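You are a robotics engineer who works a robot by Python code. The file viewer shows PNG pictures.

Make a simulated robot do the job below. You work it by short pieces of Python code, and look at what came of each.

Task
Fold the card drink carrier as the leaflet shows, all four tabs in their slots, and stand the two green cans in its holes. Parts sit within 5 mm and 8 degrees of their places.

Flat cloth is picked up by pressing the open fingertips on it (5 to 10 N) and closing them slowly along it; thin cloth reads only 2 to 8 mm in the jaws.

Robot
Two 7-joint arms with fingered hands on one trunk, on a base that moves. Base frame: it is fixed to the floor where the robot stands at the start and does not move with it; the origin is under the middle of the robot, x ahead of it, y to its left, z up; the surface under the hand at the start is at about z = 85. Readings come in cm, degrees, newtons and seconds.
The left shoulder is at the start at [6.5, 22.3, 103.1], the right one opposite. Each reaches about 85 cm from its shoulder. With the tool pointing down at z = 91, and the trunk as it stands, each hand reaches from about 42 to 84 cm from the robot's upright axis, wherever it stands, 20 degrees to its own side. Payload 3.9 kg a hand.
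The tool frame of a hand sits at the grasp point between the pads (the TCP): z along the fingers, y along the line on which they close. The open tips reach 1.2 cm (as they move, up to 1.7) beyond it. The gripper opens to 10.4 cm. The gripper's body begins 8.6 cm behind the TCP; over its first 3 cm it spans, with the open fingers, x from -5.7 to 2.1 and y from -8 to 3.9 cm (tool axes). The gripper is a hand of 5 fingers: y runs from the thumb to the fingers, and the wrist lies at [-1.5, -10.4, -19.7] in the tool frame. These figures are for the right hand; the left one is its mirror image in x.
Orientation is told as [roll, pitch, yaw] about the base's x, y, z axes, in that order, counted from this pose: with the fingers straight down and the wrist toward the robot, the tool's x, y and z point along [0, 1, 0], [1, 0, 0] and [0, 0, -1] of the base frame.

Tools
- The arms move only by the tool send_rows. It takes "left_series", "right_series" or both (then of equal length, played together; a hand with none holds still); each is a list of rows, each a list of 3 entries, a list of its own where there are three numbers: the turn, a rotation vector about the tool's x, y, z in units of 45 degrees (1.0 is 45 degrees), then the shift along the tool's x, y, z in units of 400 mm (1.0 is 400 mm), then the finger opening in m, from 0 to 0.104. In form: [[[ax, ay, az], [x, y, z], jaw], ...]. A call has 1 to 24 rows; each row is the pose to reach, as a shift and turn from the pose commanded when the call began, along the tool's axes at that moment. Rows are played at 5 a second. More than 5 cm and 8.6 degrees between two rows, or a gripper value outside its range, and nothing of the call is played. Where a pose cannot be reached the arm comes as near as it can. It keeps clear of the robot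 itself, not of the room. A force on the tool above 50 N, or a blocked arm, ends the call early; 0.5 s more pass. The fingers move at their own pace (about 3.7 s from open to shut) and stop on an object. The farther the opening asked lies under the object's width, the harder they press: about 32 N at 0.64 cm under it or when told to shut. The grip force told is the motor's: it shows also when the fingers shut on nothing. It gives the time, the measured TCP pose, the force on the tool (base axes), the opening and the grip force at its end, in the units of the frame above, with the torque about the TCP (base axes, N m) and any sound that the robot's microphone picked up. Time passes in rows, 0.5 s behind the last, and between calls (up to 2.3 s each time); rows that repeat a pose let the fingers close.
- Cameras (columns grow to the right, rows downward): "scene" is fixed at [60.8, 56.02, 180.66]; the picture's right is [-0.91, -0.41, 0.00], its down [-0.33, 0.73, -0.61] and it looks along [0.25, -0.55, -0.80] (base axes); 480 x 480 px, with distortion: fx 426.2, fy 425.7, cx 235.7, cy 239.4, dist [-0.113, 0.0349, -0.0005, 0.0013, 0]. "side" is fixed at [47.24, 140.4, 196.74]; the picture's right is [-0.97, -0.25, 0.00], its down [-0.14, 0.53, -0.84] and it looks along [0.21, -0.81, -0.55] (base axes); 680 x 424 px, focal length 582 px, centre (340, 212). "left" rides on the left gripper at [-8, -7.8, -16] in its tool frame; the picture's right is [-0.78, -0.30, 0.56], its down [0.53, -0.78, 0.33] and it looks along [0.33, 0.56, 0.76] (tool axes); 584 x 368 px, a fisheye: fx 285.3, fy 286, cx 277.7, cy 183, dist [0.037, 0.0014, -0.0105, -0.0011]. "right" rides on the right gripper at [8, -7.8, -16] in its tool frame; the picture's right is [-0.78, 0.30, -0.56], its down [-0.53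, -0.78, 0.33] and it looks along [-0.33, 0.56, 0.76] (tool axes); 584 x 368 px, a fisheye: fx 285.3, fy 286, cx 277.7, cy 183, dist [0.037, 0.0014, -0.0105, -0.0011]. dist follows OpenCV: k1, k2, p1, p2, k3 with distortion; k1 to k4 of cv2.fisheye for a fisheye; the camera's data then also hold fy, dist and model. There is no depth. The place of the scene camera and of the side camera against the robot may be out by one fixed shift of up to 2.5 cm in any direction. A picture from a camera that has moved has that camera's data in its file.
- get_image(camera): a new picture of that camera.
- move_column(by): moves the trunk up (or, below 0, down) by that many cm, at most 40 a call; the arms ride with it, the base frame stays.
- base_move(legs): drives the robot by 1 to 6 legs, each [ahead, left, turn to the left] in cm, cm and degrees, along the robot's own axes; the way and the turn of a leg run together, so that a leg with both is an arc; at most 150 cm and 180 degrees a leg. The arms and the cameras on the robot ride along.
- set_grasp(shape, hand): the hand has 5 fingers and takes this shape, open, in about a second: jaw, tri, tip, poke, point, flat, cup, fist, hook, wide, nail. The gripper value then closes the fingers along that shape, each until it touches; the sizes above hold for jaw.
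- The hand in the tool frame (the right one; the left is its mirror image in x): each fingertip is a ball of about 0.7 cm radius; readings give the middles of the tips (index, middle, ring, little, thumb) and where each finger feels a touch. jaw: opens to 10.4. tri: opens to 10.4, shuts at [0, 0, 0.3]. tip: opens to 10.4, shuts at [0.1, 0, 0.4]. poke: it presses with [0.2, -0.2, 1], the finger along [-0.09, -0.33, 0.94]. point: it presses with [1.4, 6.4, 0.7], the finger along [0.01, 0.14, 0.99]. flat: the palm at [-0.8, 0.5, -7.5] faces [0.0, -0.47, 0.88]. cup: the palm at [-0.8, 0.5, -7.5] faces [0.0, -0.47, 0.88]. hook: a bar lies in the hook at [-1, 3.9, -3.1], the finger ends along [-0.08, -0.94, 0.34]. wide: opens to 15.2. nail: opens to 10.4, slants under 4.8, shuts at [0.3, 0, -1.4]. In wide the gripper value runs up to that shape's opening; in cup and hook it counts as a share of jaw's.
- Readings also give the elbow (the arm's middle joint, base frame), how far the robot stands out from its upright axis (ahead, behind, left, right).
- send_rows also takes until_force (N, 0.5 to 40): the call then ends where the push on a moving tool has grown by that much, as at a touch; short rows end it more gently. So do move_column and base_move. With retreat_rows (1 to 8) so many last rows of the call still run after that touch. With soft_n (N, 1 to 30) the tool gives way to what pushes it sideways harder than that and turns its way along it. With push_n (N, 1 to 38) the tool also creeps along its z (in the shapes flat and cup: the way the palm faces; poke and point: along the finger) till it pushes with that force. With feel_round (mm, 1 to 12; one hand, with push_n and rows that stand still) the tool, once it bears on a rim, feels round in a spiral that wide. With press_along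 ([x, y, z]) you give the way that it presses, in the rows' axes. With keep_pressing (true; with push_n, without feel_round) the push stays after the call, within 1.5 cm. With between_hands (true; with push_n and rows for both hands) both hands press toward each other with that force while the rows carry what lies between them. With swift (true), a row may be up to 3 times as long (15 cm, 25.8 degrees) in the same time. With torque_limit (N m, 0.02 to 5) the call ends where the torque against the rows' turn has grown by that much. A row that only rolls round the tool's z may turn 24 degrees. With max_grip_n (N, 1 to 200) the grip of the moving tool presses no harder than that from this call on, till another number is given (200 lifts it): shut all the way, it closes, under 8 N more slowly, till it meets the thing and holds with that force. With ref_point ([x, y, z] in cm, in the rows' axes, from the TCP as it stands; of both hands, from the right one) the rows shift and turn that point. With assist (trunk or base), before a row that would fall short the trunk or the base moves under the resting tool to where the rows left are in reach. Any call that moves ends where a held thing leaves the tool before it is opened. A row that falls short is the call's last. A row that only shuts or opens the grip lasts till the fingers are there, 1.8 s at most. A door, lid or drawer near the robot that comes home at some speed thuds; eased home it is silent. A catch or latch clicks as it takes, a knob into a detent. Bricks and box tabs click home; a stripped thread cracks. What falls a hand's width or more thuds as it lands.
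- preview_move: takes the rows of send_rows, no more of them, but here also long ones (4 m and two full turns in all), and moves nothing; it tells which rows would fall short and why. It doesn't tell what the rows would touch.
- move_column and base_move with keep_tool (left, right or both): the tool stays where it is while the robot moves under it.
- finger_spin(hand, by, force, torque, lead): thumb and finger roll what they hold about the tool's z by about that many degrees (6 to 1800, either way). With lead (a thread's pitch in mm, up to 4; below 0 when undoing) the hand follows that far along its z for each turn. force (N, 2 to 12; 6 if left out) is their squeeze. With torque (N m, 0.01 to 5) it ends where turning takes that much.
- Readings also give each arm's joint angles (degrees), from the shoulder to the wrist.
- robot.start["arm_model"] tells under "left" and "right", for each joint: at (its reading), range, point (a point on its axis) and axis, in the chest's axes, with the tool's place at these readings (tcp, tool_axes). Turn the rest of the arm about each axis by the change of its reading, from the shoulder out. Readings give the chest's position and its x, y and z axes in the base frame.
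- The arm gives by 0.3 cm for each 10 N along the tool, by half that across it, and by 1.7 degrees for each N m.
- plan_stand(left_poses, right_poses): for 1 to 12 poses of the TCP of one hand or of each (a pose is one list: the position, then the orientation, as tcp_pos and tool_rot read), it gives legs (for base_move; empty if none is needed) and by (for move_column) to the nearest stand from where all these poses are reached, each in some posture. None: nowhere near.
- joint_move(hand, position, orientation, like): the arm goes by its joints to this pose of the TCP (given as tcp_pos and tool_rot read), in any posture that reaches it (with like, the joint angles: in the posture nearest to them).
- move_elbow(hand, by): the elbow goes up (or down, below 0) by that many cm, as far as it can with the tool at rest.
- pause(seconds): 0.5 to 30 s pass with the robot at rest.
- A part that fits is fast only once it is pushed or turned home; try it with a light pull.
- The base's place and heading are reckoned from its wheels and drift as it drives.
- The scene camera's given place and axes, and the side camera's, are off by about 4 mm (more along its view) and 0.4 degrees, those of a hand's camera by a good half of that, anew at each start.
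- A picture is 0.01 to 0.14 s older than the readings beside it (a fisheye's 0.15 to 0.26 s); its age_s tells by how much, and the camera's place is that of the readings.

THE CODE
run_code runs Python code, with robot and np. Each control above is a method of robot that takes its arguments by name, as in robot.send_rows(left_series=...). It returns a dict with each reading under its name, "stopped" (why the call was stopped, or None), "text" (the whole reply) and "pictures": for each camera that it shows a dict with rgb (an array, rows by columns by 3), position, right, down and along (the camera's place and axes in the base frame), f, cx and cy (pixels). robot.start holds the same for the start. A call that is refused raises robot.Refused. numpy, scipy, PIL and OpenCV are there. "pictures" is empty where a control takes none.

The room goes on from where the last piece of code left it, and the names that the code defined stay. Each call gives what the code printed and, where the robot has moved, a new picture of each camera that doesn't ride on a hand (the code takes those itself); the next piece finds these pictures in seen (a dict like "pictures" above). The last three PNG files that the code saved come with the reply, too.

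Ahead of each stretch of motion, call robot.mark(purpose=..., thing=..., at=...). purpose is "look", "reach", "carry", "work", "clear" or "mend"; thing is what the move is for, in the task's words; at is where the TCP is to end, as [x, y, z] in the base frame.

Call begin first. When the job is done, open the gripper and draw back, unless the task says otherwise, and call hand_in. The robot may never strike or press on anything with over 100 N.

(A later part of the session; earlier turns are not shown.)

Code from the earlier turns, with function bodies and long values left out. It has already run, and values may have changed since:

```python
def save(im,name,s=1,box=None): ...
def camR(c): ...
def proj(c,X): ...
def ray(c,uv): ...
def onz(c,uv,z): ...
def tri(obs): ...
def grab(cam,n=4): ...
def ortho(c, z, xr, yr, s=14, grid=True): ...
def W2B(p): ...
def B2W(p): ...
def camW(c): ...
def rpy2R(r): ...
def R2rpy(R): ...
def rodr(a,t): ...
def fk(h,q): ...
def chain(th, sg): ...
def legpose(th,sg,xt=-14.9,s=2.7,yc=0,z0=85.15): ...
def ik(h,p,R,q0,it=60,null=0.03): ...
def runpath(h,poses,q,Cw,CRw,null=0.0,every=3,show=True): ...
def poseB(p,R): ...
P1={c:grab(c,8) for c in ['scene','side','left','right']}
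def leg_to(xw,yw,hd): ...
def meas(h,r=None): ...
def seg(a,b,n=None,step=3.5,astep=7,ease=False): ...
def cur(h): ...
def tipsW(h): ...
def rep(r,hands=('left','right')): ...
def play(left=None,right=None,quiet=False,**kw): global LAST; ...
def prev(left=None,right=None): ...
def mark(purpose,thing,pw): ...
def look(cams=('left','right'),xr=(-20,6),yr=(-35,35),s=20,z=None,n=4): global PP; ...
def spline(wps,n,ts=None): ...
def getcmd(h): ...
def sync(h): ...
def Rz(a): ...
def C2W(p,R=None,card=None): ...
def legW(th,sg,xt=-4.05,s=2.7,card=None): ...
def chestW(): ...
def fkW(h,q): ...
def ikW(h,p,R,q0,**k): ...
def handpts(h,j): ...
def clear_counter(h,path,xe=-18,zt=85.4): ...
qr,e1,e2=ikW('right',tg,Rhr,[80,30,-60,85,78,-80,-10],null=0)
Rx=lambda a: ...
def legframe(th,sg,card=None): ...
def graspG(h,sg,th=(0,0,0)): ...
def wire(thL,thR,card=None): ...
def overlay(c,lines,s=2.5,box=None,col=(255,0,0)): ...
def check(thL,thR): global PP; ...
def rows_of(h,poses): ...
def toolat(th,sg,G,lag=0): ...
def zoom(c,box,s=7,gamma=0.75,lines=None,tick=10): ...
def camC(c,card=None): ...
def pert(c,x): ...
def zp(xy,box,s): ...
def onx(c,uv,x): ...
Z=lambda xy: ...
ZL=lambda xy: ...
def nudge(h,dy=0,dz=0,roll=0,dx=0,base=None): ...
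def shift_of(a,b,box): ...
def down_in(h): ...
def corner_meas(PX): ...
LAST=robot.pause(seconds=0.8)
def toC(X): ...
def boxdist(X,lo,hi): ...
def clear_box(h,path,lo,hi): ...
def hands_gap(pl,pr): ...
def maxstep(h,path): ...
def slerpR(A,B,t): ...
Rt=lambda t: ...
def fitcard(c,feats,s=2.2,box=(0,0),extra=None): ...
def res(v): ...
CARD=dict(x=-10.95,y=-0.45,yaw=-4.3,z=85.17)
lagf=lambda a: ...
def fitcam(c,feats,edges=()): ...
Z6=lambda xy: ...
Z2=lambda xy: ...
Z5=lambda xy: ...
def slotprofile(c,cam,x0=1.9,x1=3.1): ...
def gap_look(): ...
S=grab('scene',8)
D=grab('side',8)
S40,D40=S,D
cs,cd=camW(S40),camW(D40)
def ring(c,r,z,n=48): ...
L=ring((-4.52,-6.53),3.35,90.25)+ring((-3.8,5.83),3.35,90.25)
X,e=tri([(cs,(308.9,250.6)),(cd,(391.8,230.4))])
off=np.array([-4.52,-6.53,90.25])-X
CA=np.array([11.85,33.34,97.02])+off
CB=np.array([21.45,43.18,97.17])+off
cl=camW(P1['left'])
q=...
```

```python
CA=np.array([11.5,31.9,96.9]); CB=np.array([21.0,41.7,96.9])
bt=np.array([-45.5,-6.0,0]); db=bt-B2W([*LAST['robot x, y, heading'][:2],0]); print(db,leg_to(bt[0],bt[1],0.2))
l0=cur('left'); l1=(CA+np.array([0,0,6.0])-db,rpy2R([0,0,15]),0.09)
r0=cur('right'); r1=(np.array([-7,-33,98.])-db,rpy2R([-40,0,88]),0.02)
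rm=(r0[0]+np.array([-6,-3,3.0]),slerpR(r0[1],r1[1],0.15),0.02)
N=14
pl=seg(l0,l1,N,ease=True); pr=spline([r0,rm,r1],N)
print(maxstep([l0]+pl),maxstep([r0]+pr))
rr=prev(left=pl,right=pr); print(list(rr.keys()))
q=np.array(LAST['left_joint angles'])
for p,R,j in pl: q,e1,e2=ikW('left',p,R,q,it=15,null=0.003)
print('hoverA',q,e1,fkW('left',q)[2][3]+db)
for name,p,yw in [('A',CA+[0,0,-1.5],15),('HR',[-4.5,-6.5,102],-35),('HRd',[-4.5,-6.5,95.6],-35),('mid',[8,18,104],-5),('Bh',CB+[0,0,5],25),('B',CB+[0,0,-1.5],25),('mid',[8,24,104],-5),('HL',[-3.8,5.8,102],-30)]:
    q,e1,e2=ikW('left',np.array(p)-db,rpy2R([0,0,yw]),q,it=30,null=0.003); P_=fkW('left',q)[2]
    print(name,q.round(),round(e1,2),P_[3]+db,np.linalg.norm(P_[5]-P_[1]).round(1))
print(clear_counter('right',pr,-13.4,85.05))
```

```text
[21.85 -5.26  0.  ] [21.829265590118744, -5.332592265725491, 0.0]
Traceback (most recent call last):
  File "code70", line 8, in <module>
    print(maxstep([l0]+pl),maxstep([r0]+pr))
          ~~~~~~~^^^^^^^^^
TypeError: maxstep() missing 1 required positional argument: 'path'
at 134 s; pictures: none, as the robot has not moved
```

```python
print(maxstep('left',pl),maxstep('right',pr))
rr=prev(left=pl,right=pr); print(list(rr.keys()))
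q=np.array(LAST['left_joint angles'])
for p,R,j in pl: q,e1,e2=ikW('left',p,R,q,it=15,null=0.003)
print('hoverA',q,e1,fkW('left',q)[2][3]+db)
for name,p,yw in [('A',CA+[0,0,-1.5],15),('HR',[-4.5,-6.5,102],-35),('HRd',[-4.5,-6.5,95.6],-35),('mid',[8,18,104],-5),('Bh',CB+[0,0,5],25),('B',CB+[0,0,-1.5],25),('mid',[8,24,104],-5),('HL',[-3.8,5.8,102],-30)]:
    q,e1,e2=ikW('left',np.array(p)-db,rpy2R([0,0,yw]),q,it=30,null=0.003); P_=fkW('left',q)[2]
    print(name,q.round(),round(e1,2),P_[3]+db,np.linalg.norm(P_[5]-P_[1]).round(1))
print(clear_counter('right',pr,-13.4,85.05))
```

```text
(np.float64(2.84), np.float64(5.05)) (np.float64(2.93), np.float64(3.67))
PREVIEW right hand would fall short: row 10 (row 10: joint 4 at its end (1 is at the shoulder); short by 2.5 cm and 4.0 degrees; another posture of the arm reaches the last pose; with assist the robot looks for a place from which the rows are in reach)
left fingertips at the last pose, as now bent (base frame): [[91.6, 25.3, 102.6], [92.0, 26.9, 102.6], [88.5, 30.0, 108.6], [88.8, 31.1, 109.2], [84.8, 28.6, 102.7]]
right fingertips at the last pose, as now bent (base frame): [[37.2, -14.3, 97.1], [38.4, -15.1, 98.2], [34.8, -15.5, 103.8], [35.1, -15.8, 105.0], [35.6, -17.5, 97.8]]
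['stopped', 'text', 'right hand would fall short', 'left fingertips at the last pose, as now bent (base frame)', 'right fingertips at the last pose, as now bent (base frame)', 'pictures']
hoverA [ 83.08  58.15 -59.46  92.08  59.03 -84.54  42.23] 1.4015219063576278e-14 [-24.16  43.46 111.68]
A [ 75.  60. -62.  94.  55. -76.  46.] 0.0 [-25.52  44.01 109.18] 45.9
HR [ 86.  25. -66. 120.  63. -90.  53.] 0.0 [-12.44  28.96 110.73] 35.0
HRd [ 79.  27. -72. 122.  54. -84.  54.] 0.0 [-13.46  29.91 107.27] 34.2
mid [ 86.  52. -62. 105.  65. -86.  43.] 0.0 [-21.1   41.16 112.19] 41.6
Bh [ 90.  45. -63.  52.  55. -74.  28.] 0.0 [-18.26  38.44 113.37] 58.4
B [ 83.  46. -63.  54.  54. -68.  31.] 0.0 [-19.03  38.96 110.37] 57.9
mid [ 84.  58. -59. 102.  68. -83.  34.] 0.0 [-24.29  43.57 111.93] 42.6
HL [ 83.  48. -62. 127.  70. -85.  45.] 0.0 [-19.6   39.62 110.92] 31.7
[ 2.73  4.97  6.79  8.41  9.99 11.51 12.96 14.3  15.52 16.58 17.47 18.15 18.57 18.78]
at 134 s; pictures: scene, side
```

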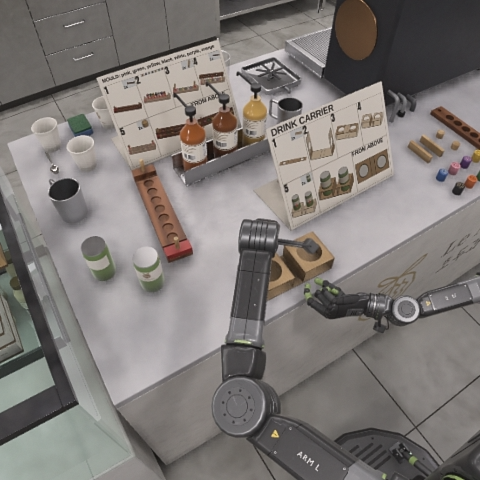

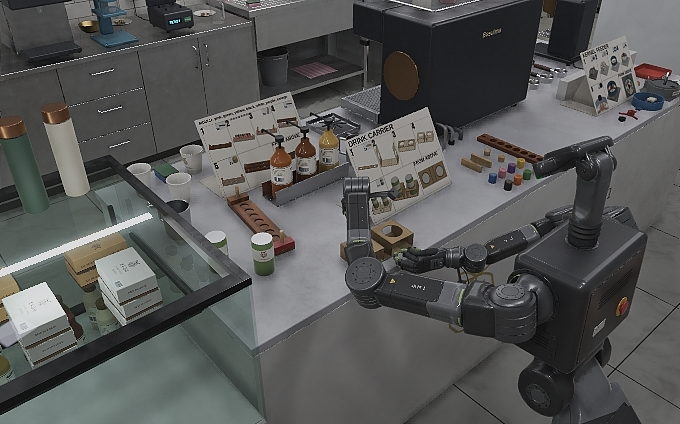

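```python
bt=np.array([-47,-6.0,0]); db=bt-B2W([*LAST['robot x, y, heading'][:2],0])
l1=(CA+np.array([0,0,6.0])-db,rpy2R([0,0,15]),0.09)
r1=(np.array([-4.5,-35,98.])-db,rpy2R([-35,0,85]),0.02)
rm=(r0[0]+np.array([-4,-3,2.5]),slerpR(r0[1],r1[1],0.15),0.02)
N=12
pl=seg(l0,l1,N,ease=True); pr=spline([r0,rm,r1],N)
print(maxstep('left',pl),maxstep('right',pr))
rr=prev(left=pl,right=pr)
q=np.array(LAST['right_joint angles'])
for p,R,j in pr: 
    q,e1,e2=ikW('right',p,R,q,it=15,null=0.003); P_=fkW('right',q)[2]; print(q.round(),P_[3]+db,P_[5]+db)
```

```text
(np.float64(3.27), np.float64(5.88)) (np.float64(3.18), np.float64(4.57))
PREVIEW every row is in reach
left fingertips at the last pose, as now bent (base frame): [[92.8, 24.5, 102.6], [93.3, 26.1, 102.6], [89.8, 29.1, 108.6], [90.1, 30.3, 109.2], [86.0, 27.8, 102.7]]
right fingertips at the last pose, as now bent (base frame): [[39.4, -18.2, 97.1], [40.6, -19.1, 98.1], [37.4, -19.7, 103.9], [37.8, -20.1, 105.1], [37.7, -21.3, 97.7]]
[ 57.  43. -88. 113. -42. -30.  17.] [-23.15 -48.94  99.22] [-12.77 -21.19  92.81]
[ 61.  47. -90. 119. -32. -32.  13.] [-23.6  -50.79 101.46] [-14.44 -22.56  95.3 ]
[ 66.  52. -92. 125. -23. -33.  11.] [-24.27 -52.49 103.76] [-15.48 -24.12  97.73]
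[ 70.  56. -94. 129. -14. -33.   9.] [-25.31 -54.13 106.09] [-16.36 -25.8  100.1 ]
[ 76.  61. -96. 132.  -4. -32.   7.] [-26.75 -55.69 108.43] [-17.05 -27.6  102.41]
[ 82.  66. -99. 135.   7. -30.   3.] [-28.6  -57.11 110.7 ] [-17.55 -29.54 104.63]
[  90.   71. -103.  136.   20.  -28.   -3.] [-30.83 -58.34 112.77] [-17.83 -31.63 106.74]
[  99.   75. -109.  137.   37.  -26.  -14.] [-33.33 -59.32 114.41] [-17.88 -33.87 108.72]
[ 107.   80. -113.  136.   59.  -26.  -31.] [-35.9  -60.05 115.19] [-17.68 -36.27 110.56]
[ 112.   84. -114.  133.   79.  -30.  -47.] [-38.2  -60.53 115.06] [-17.22 -38.84 112.23]
[ 114.   87. -111.  130.   94.  -36.  -58.] [-39.92 -60.79 114.67] [-16.49 -41.59 113.73]
[ 114.   89. -109.  125.  104.  -43.  -66.] [-40.97 -60.9  114.4 ] [-15.47 -44.52 115.02]
at 134 s; pictures: scene, side
```

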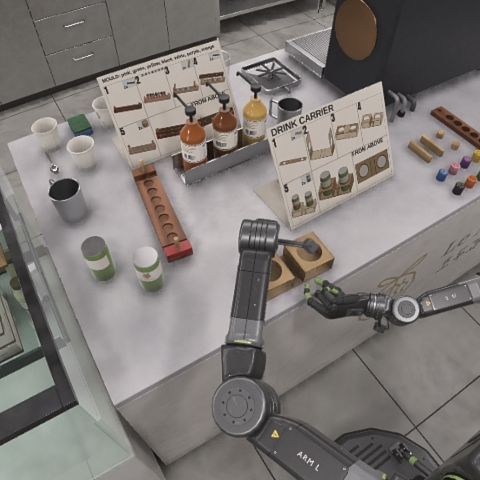

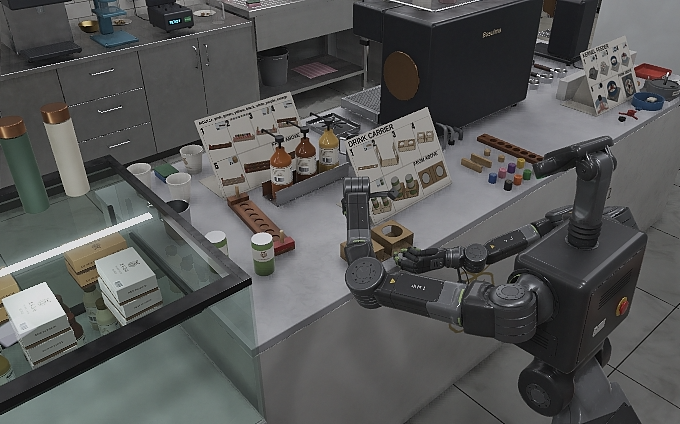

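```python
mark('reach','near green can',CA+[0,0,-1.5])
r=play(left=pl,right=pr)
print('elbows after the drive',B2W(r['left_elbow'])+db,B2W(r['right_elbow'])+db)
P41={c:grab(c,4) for c in ('left','right')}
save(np.vstack([P41['left']['rgb'],P41['right']['rgb']]),'a.png',2)
save(ortho(camW(P41['left']),96.9,(0,30),(20,56),25),'b.png')
```

```text
t 137.1 stopped: None
left pW [ -8.73  37.13 102.8 ] rpyW [ 0.1 -0.1 14.9] dcmd [ 0.12 -0.02 -0.1 ] drot [ 0.1 -0.1 -0.1] F [-0.22  0.33 -0.2 ] M [-0.02 -0.01 -0.02] open 8.97 grip 0.1 q [82.4, 55.5, -57.4, 88.8, 57.3, -84.9, 40.4]
right pW [-24.76 -29.76  97.93] rpyW [-35.    0.   85.1] dcmd [ 0.09 -0.02 -0.07] drot [ 0.  -0.   0.1] F [-0.66 -0.09  0.5 ] M [ 0.02  0.01 -0.01] open 1.7 grip 0.0 q [117.8, 89.2, -112.1, 125.5, 103.6, -43.3, -65.5]
  > left joints allow a turn about the tool's z of: [100.0, -110.0]
  > right joints allow a turn about the tool's z of: [30.0, -190.0]
elbows after the drive [-24.59  42.78 111.1 ] [-40.93 -60.89 114.26]
at 137 s; pictures: scene, side, a.png, b.png
```

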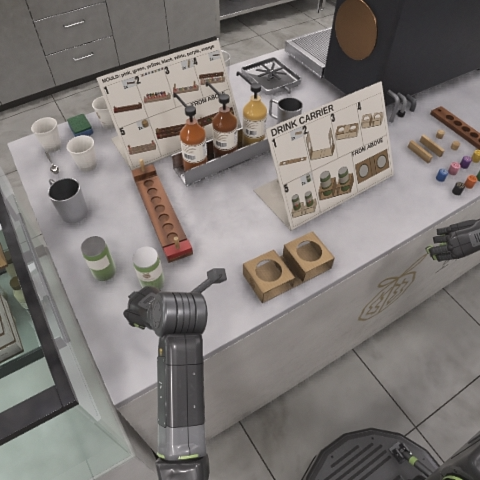

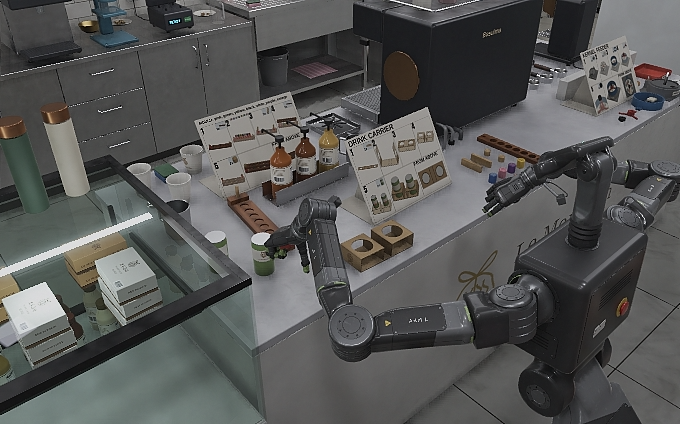

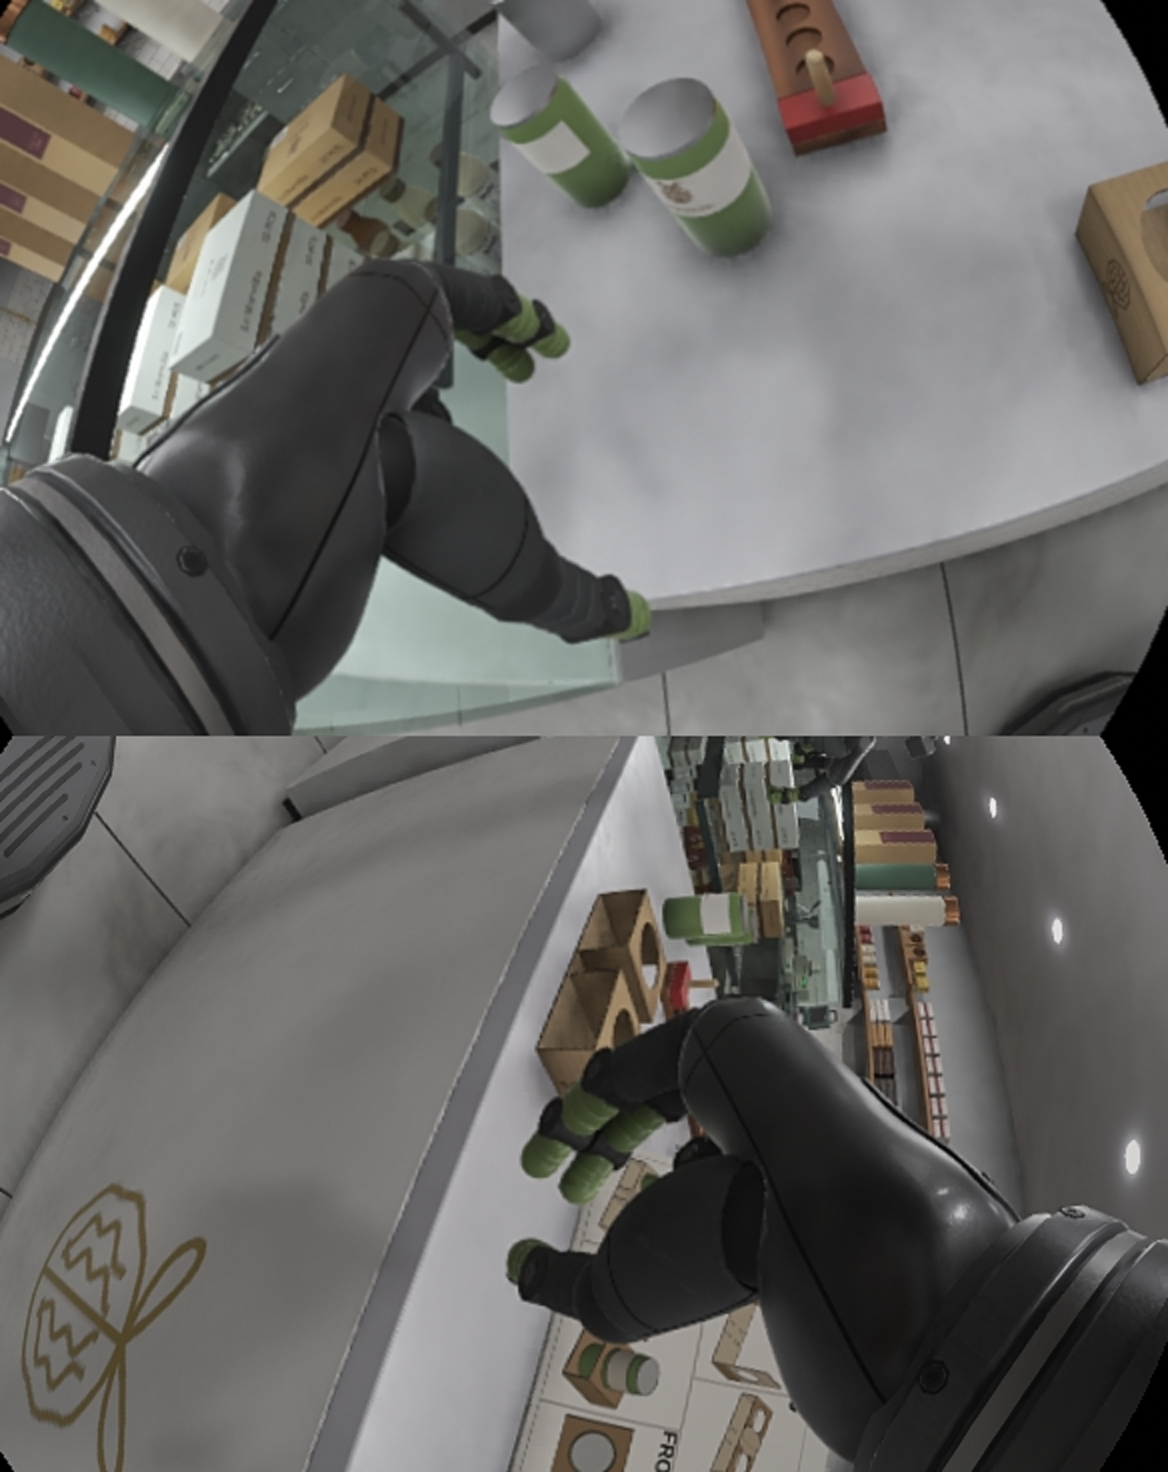

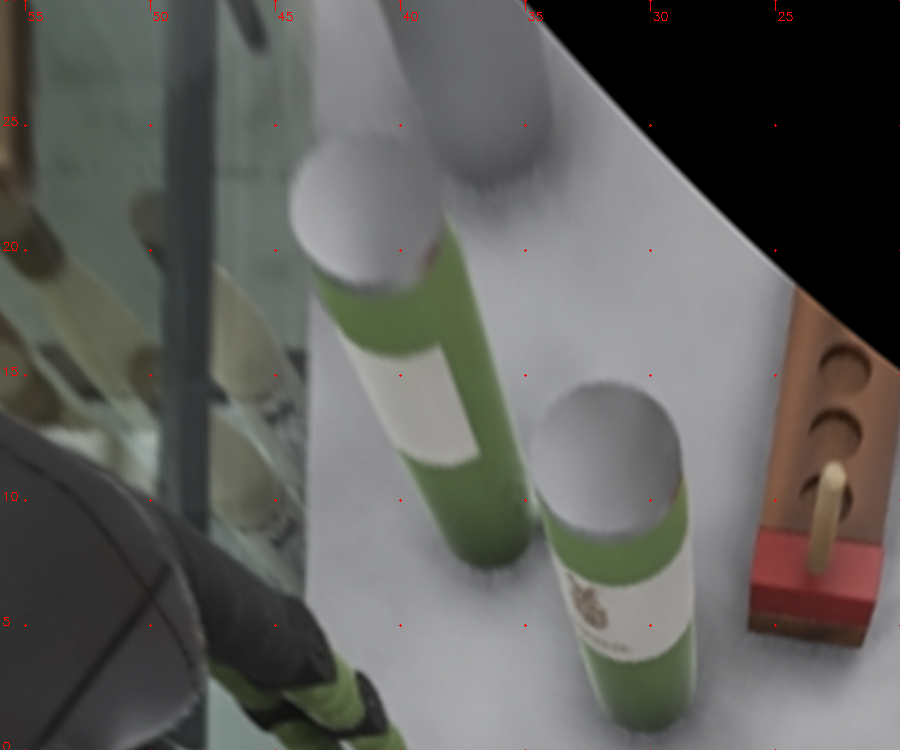

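```python
leg=leg_to(-46.9,-6.1,0.2); print(leg)
r=robot.base_move(legs=[leg]); LAST=r
print(r['stopped'], B2W([*r['robot x, y, heading'][:2],0]), r['robot x, y, heading'])
sync('left'); sync('right'); rep(r)
P42={c:grab(c,6) for c in ('left','right')}
save(np.vstack([P42['left']['rgb'],P42['right']['rgb']]),'a.png',2)
save(ortho(camW(P42['left']),96.9,(2,26),(22,46),40),'b.png')
```

```text
[20.42892505425632, -5.427704744509959, 0.0]
None [-46.57  -6.13   0.  ] [34.04, 11.91, -34.1]
t 139.2 stopped: None
left pW [ 11.67  31.53 102.77] rpyW [ 0.1  0.  14.9] dcmd [-0.06  0.02 -0.09] drot [-0.   0.   0.1] F [-0.28  0.05  0.1 ] M [0.01 0.03 0.  ] open 8.97 grip 0.2 q [82.5, 55.3, -57.4, 88.5, 57.4, -85.1, 40.2]
right pW [ -4.47 -35.19  98.  ] rpyW [-34.9  -0.1  84.9] dcmd [ 0.02 -0.01  0.03] drot [0.  0.1 0.1] F [0.89 0.12 0.9 ] M [0.05 0.02 0.  ] open 1.7 grip 0.1 q [117.8, 89.1, -112.1, 125.4, 103.6, -43.3, -65.4]
at 139 s; pictures: scene, side, a.png, b.png
```

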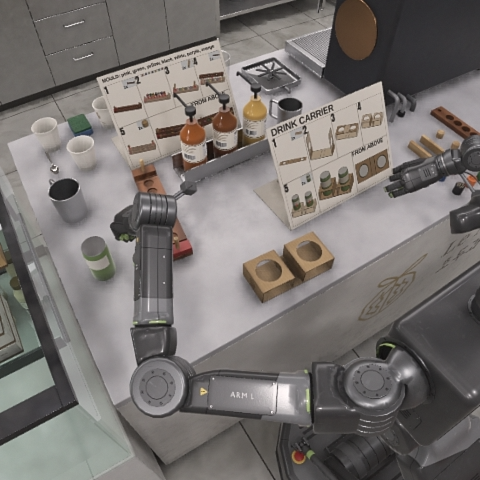

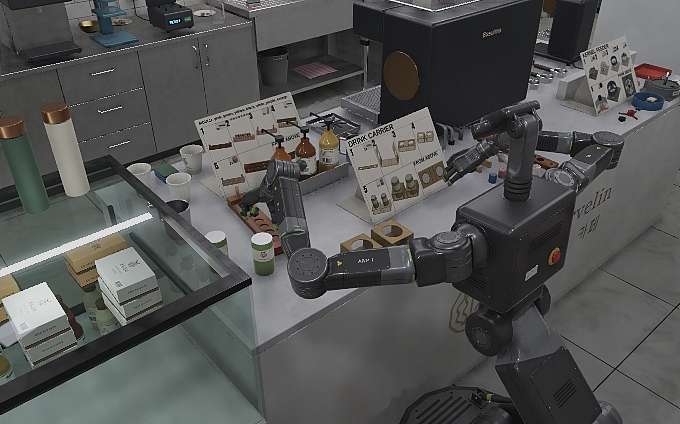

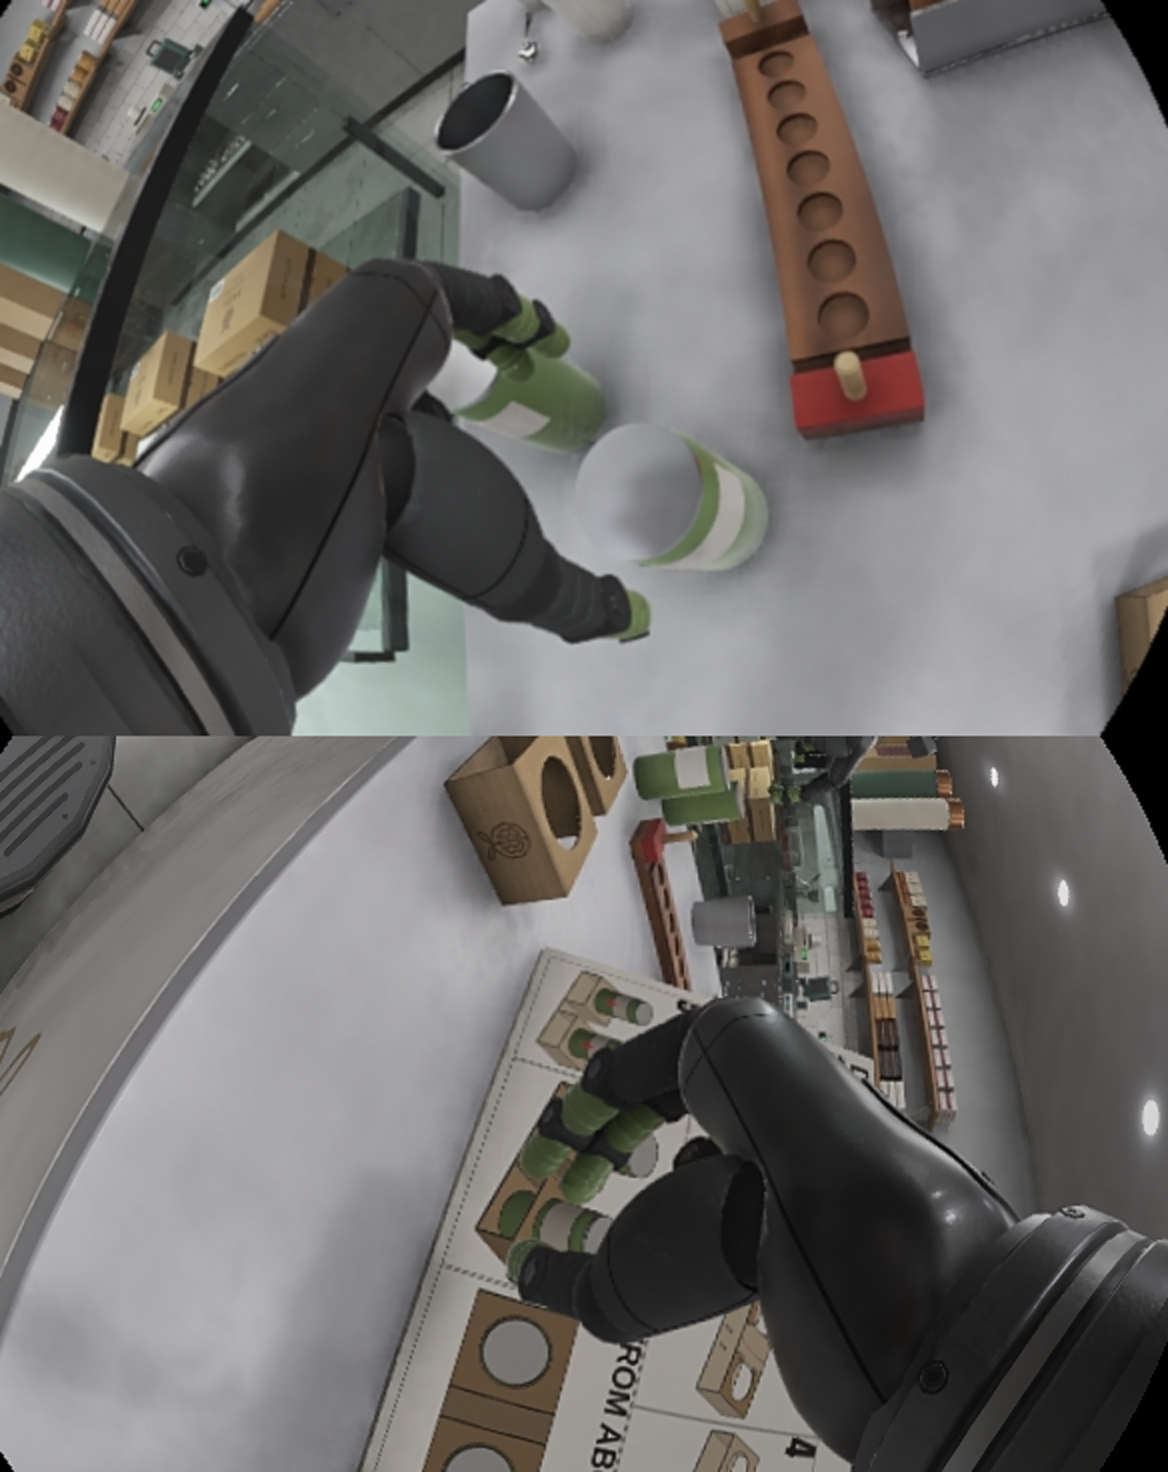

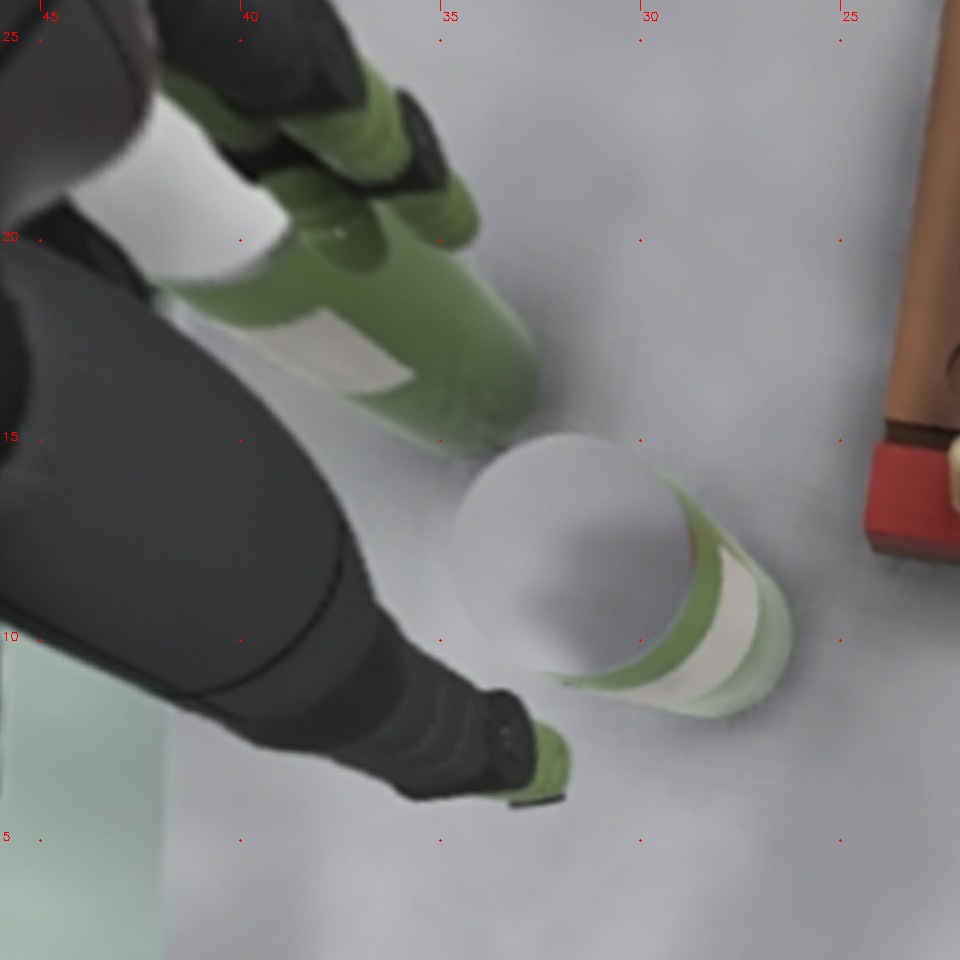

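```python
c=P42['left']; cw=camW(c)
def sph(X,r,cw):
    d=X-cw['position']; d/=np.linalg.norm(d); a=np.cross(d,[0,0,1.]); a/=np.linalg.norm(a); b=np.cross(d,a)
    t=np.linspace(0,2*np.pi,25); Q=X+r*(np.outer(np.cos(t),a)+np.outer(np.sin(t),b)); return [(Q[i],Q[i+1]) for i in range(24)]
T=tipsW('left')
L=ring((12.17,31.68),3.0,96.9)+ring((12.17,31.68),3.05,85.05)+sph(T[0],.72,cw)+sph(T[1],.72,cw)+sph(T[4],.85,cw)+ring((21.9,41.3),3.0,96.9)+ring((21.9,41.3),3.05,85.05)
save(zoom(c,(205,135,400,330),6,0.8,L),'a.png')
```

```text
at 139 s; pictures: a.png
```

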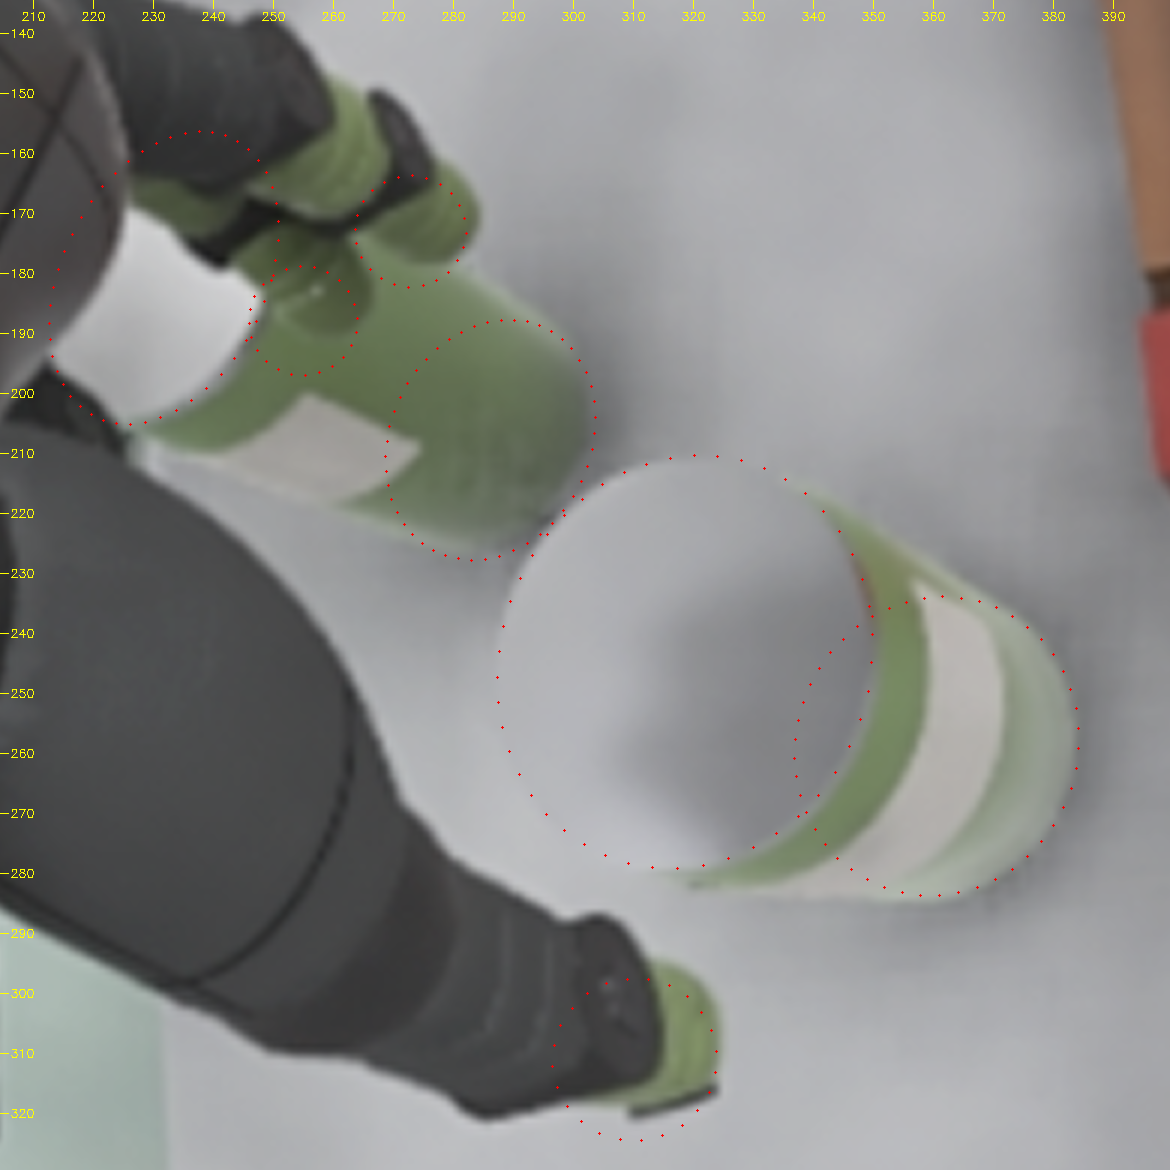

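```python
gA=np.array([11.92,31.86,95.35]); RA=rpy2R([0,0,15])
mark('reach','near green can',gA)
a=cur('left')
path=spline([a,(gA+[0,0,3.5],RA,0.088),(gA,RA,0.076)],6,ts=[0,0.45,1])
path+=[(gA,RA,0.0)]*2
r=play(left=path,max_grip_n=18)
print(r['left_fingertips'])
c=grab('left',6); P43={'left':c}; cw=camW(c)
L=ring((12.17,31.68),3.0,96.9)+ring((12.17,31.68),3.05,85.05)
save(zoom(c,(205,135,400,330),6,0.8,L),'a.png')
```

```text
t 142.2 stopped: None
left pW [11.99 31.6  96.68] rpyW [-0.6 -1.2 15.1] dcmd [ 0.07 -0.26  1.33] drot [-0.3 -1.3  0.1] F [ 6.5  -1.02 16.2 ] M [-0.1  -0.12  0.05] open 2.17 grip 5.0 q [74.2, 56.8, -58.0, 90.2, 53.6, -76.6, 43.5]
right pW [ -4.71 -35.37  97.94] rpyW [-35.1  -0.2  84.8] dcmd [-0.21 -0.19 -0.03] drot [ 0.1 -0.1  0. ] F [ 0.47 -0.16 -0.8 ] M [-0.03  0.01  0.03] open 1.7 grip 0.1 q [117.8, 89.1, -112.1, 125.4, 103.6, -43.3, -65.4]
  > left_mean force: [4.54, -3.46, 16.93]
  > left_touch: [[-0.81, 1.49, 0.87], [0.64, 1.21, 0.66], -, -, [-0.81, 0.39, 0.42]]
  > right_mean force: [0.35, -0.02, -0.29]
  > left joints allow a turn about the tool's z of: [100.0, -120.0]
[[-0.85, 1.72, 0.46], [0.9, 1.83, 0.24], [2.49, -0.52, -6.1], [3.65, -0.75, -6.59], [-0.5, 0.3, -0.56]]
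at 142 s; pictures: scene, side, a.png
```

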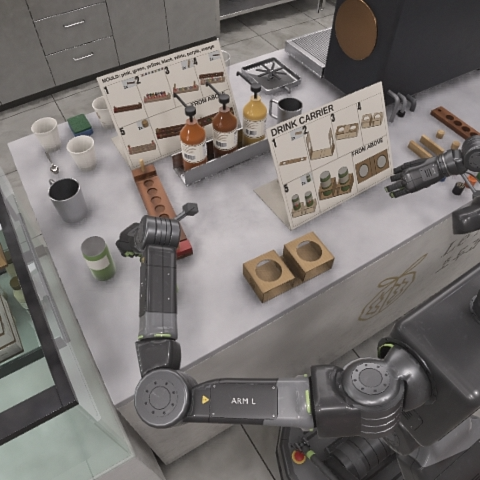

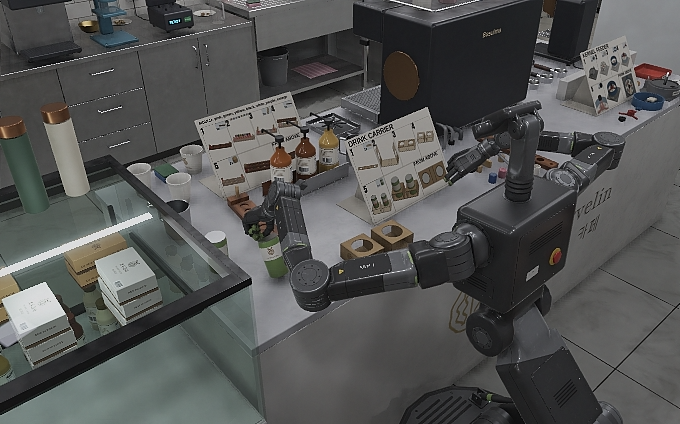

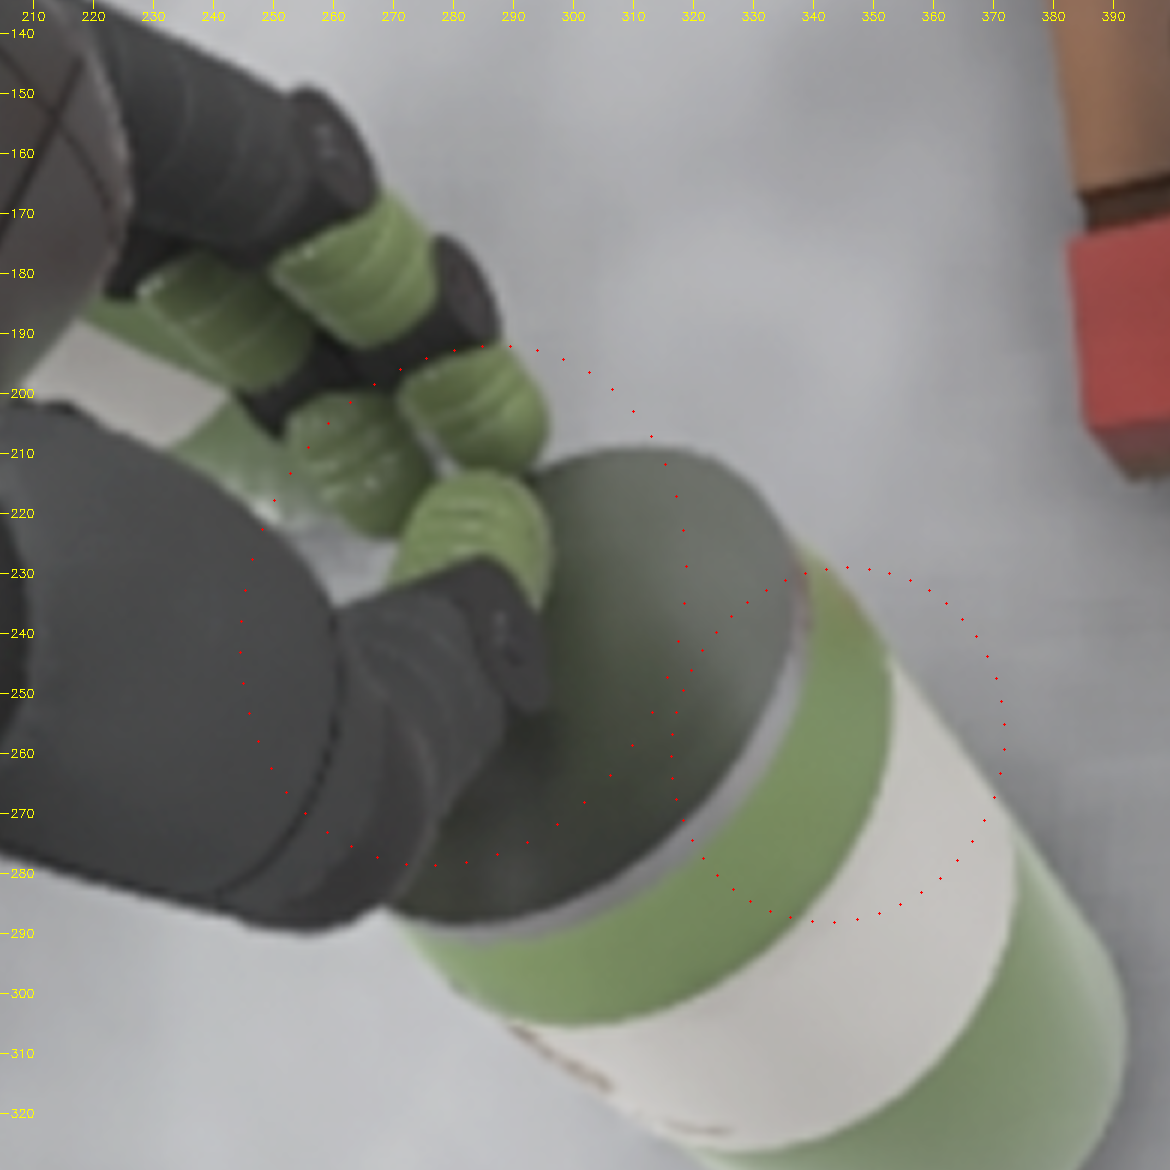

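```python
P44={c:grab(c,4) for c in ['left','right','scene','side']}
save(np.vstack([P44['left']['rgb'],P44['right']['rgb']]),'a.png',2)
save(zoom(P44['right'],(300,0,440,80),8,0.8),'b.png')
save(zoom(P44['side'],(220,195,320,295),10,0.8),'c.png')
g=robot.get_image(camera='left'); print(g['text'])
print(LAST['text'])
```

```text
taken
clock: 142.2
left_tcp_pos: [103.68, 10.2, 96.68]
left_tool_rot: [-0.6, -1.2, -19.1]
left_contact_force: [4.8, -4.5, 16.2]
left_mean force: [4.54, -3.46, 16.93]
left_moment: [-0.15, -0.04, 0.05]
left_opening: 2.17
left_gripper_force: 5.0
left_shape: tri
left_fingertips: [[-0.85, 1.72, 0.46], [0.9, 1.83, 0.24], [2.49, -0.52, -6.1], [3.65, -0.75, -6.59], [-0.5, 0.3, -0.56]]
left_touch: [[-0.81, 1.49, 0.87], [0.64, 1.21, 0.66], -, -, [-0.81, 0.39, 0.42]]
left_joint angles: [74.2, 56.8, -58.0, 90.2, 53.6, -76.6, 43.5]
left_elbow: [79.07, 40.52, 108.7]
right_tcp_pos: [52.22, -35.81, 97.94]
right_tool_rot: [-35.1, -0.2, 50.6]
right_contact_force: [0.3, -0.4, -0.8]
right_mean force: [0.35, -0.02, -0.29]
right_moment: [-0.02, 0.02, 0.03]
right_opening: 1.7
right_gripper_force: 0.1
right_shape: tri
right_fingertips: [[0.94, 1.71, 0.42], [-0.96, 1.74, 0.51], [-2.48, -0.65, -5.54], [-3.58, -0.77, -6.21], [0.0, -1.76, 0.36]]
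right_joint angles: [117.8, 89.1, -112.1, 125.4, 103.6, -43.3, -65.4]
right_elbow: [7.72, -36.61, 114.27]
left joints allow a turn about the tool's z of: [100.0, -120.0]
trunk travel left (down, up): [-25.7, 13.4]
robot x, y, heading: [34.04, 11.91, -34.1]
stands out: [64.3, 39.1, 56.1, 61.9]
chest position: [32.92, 12.52, 114.14]
chest axes: [[0.8281, -0.5568, -0.0655], [0.5581, 0.8298, 0.0014], [0.0535, -0.0377, 0.9979]]
at 142 s; pictures: a.png, b.png, c.png
```

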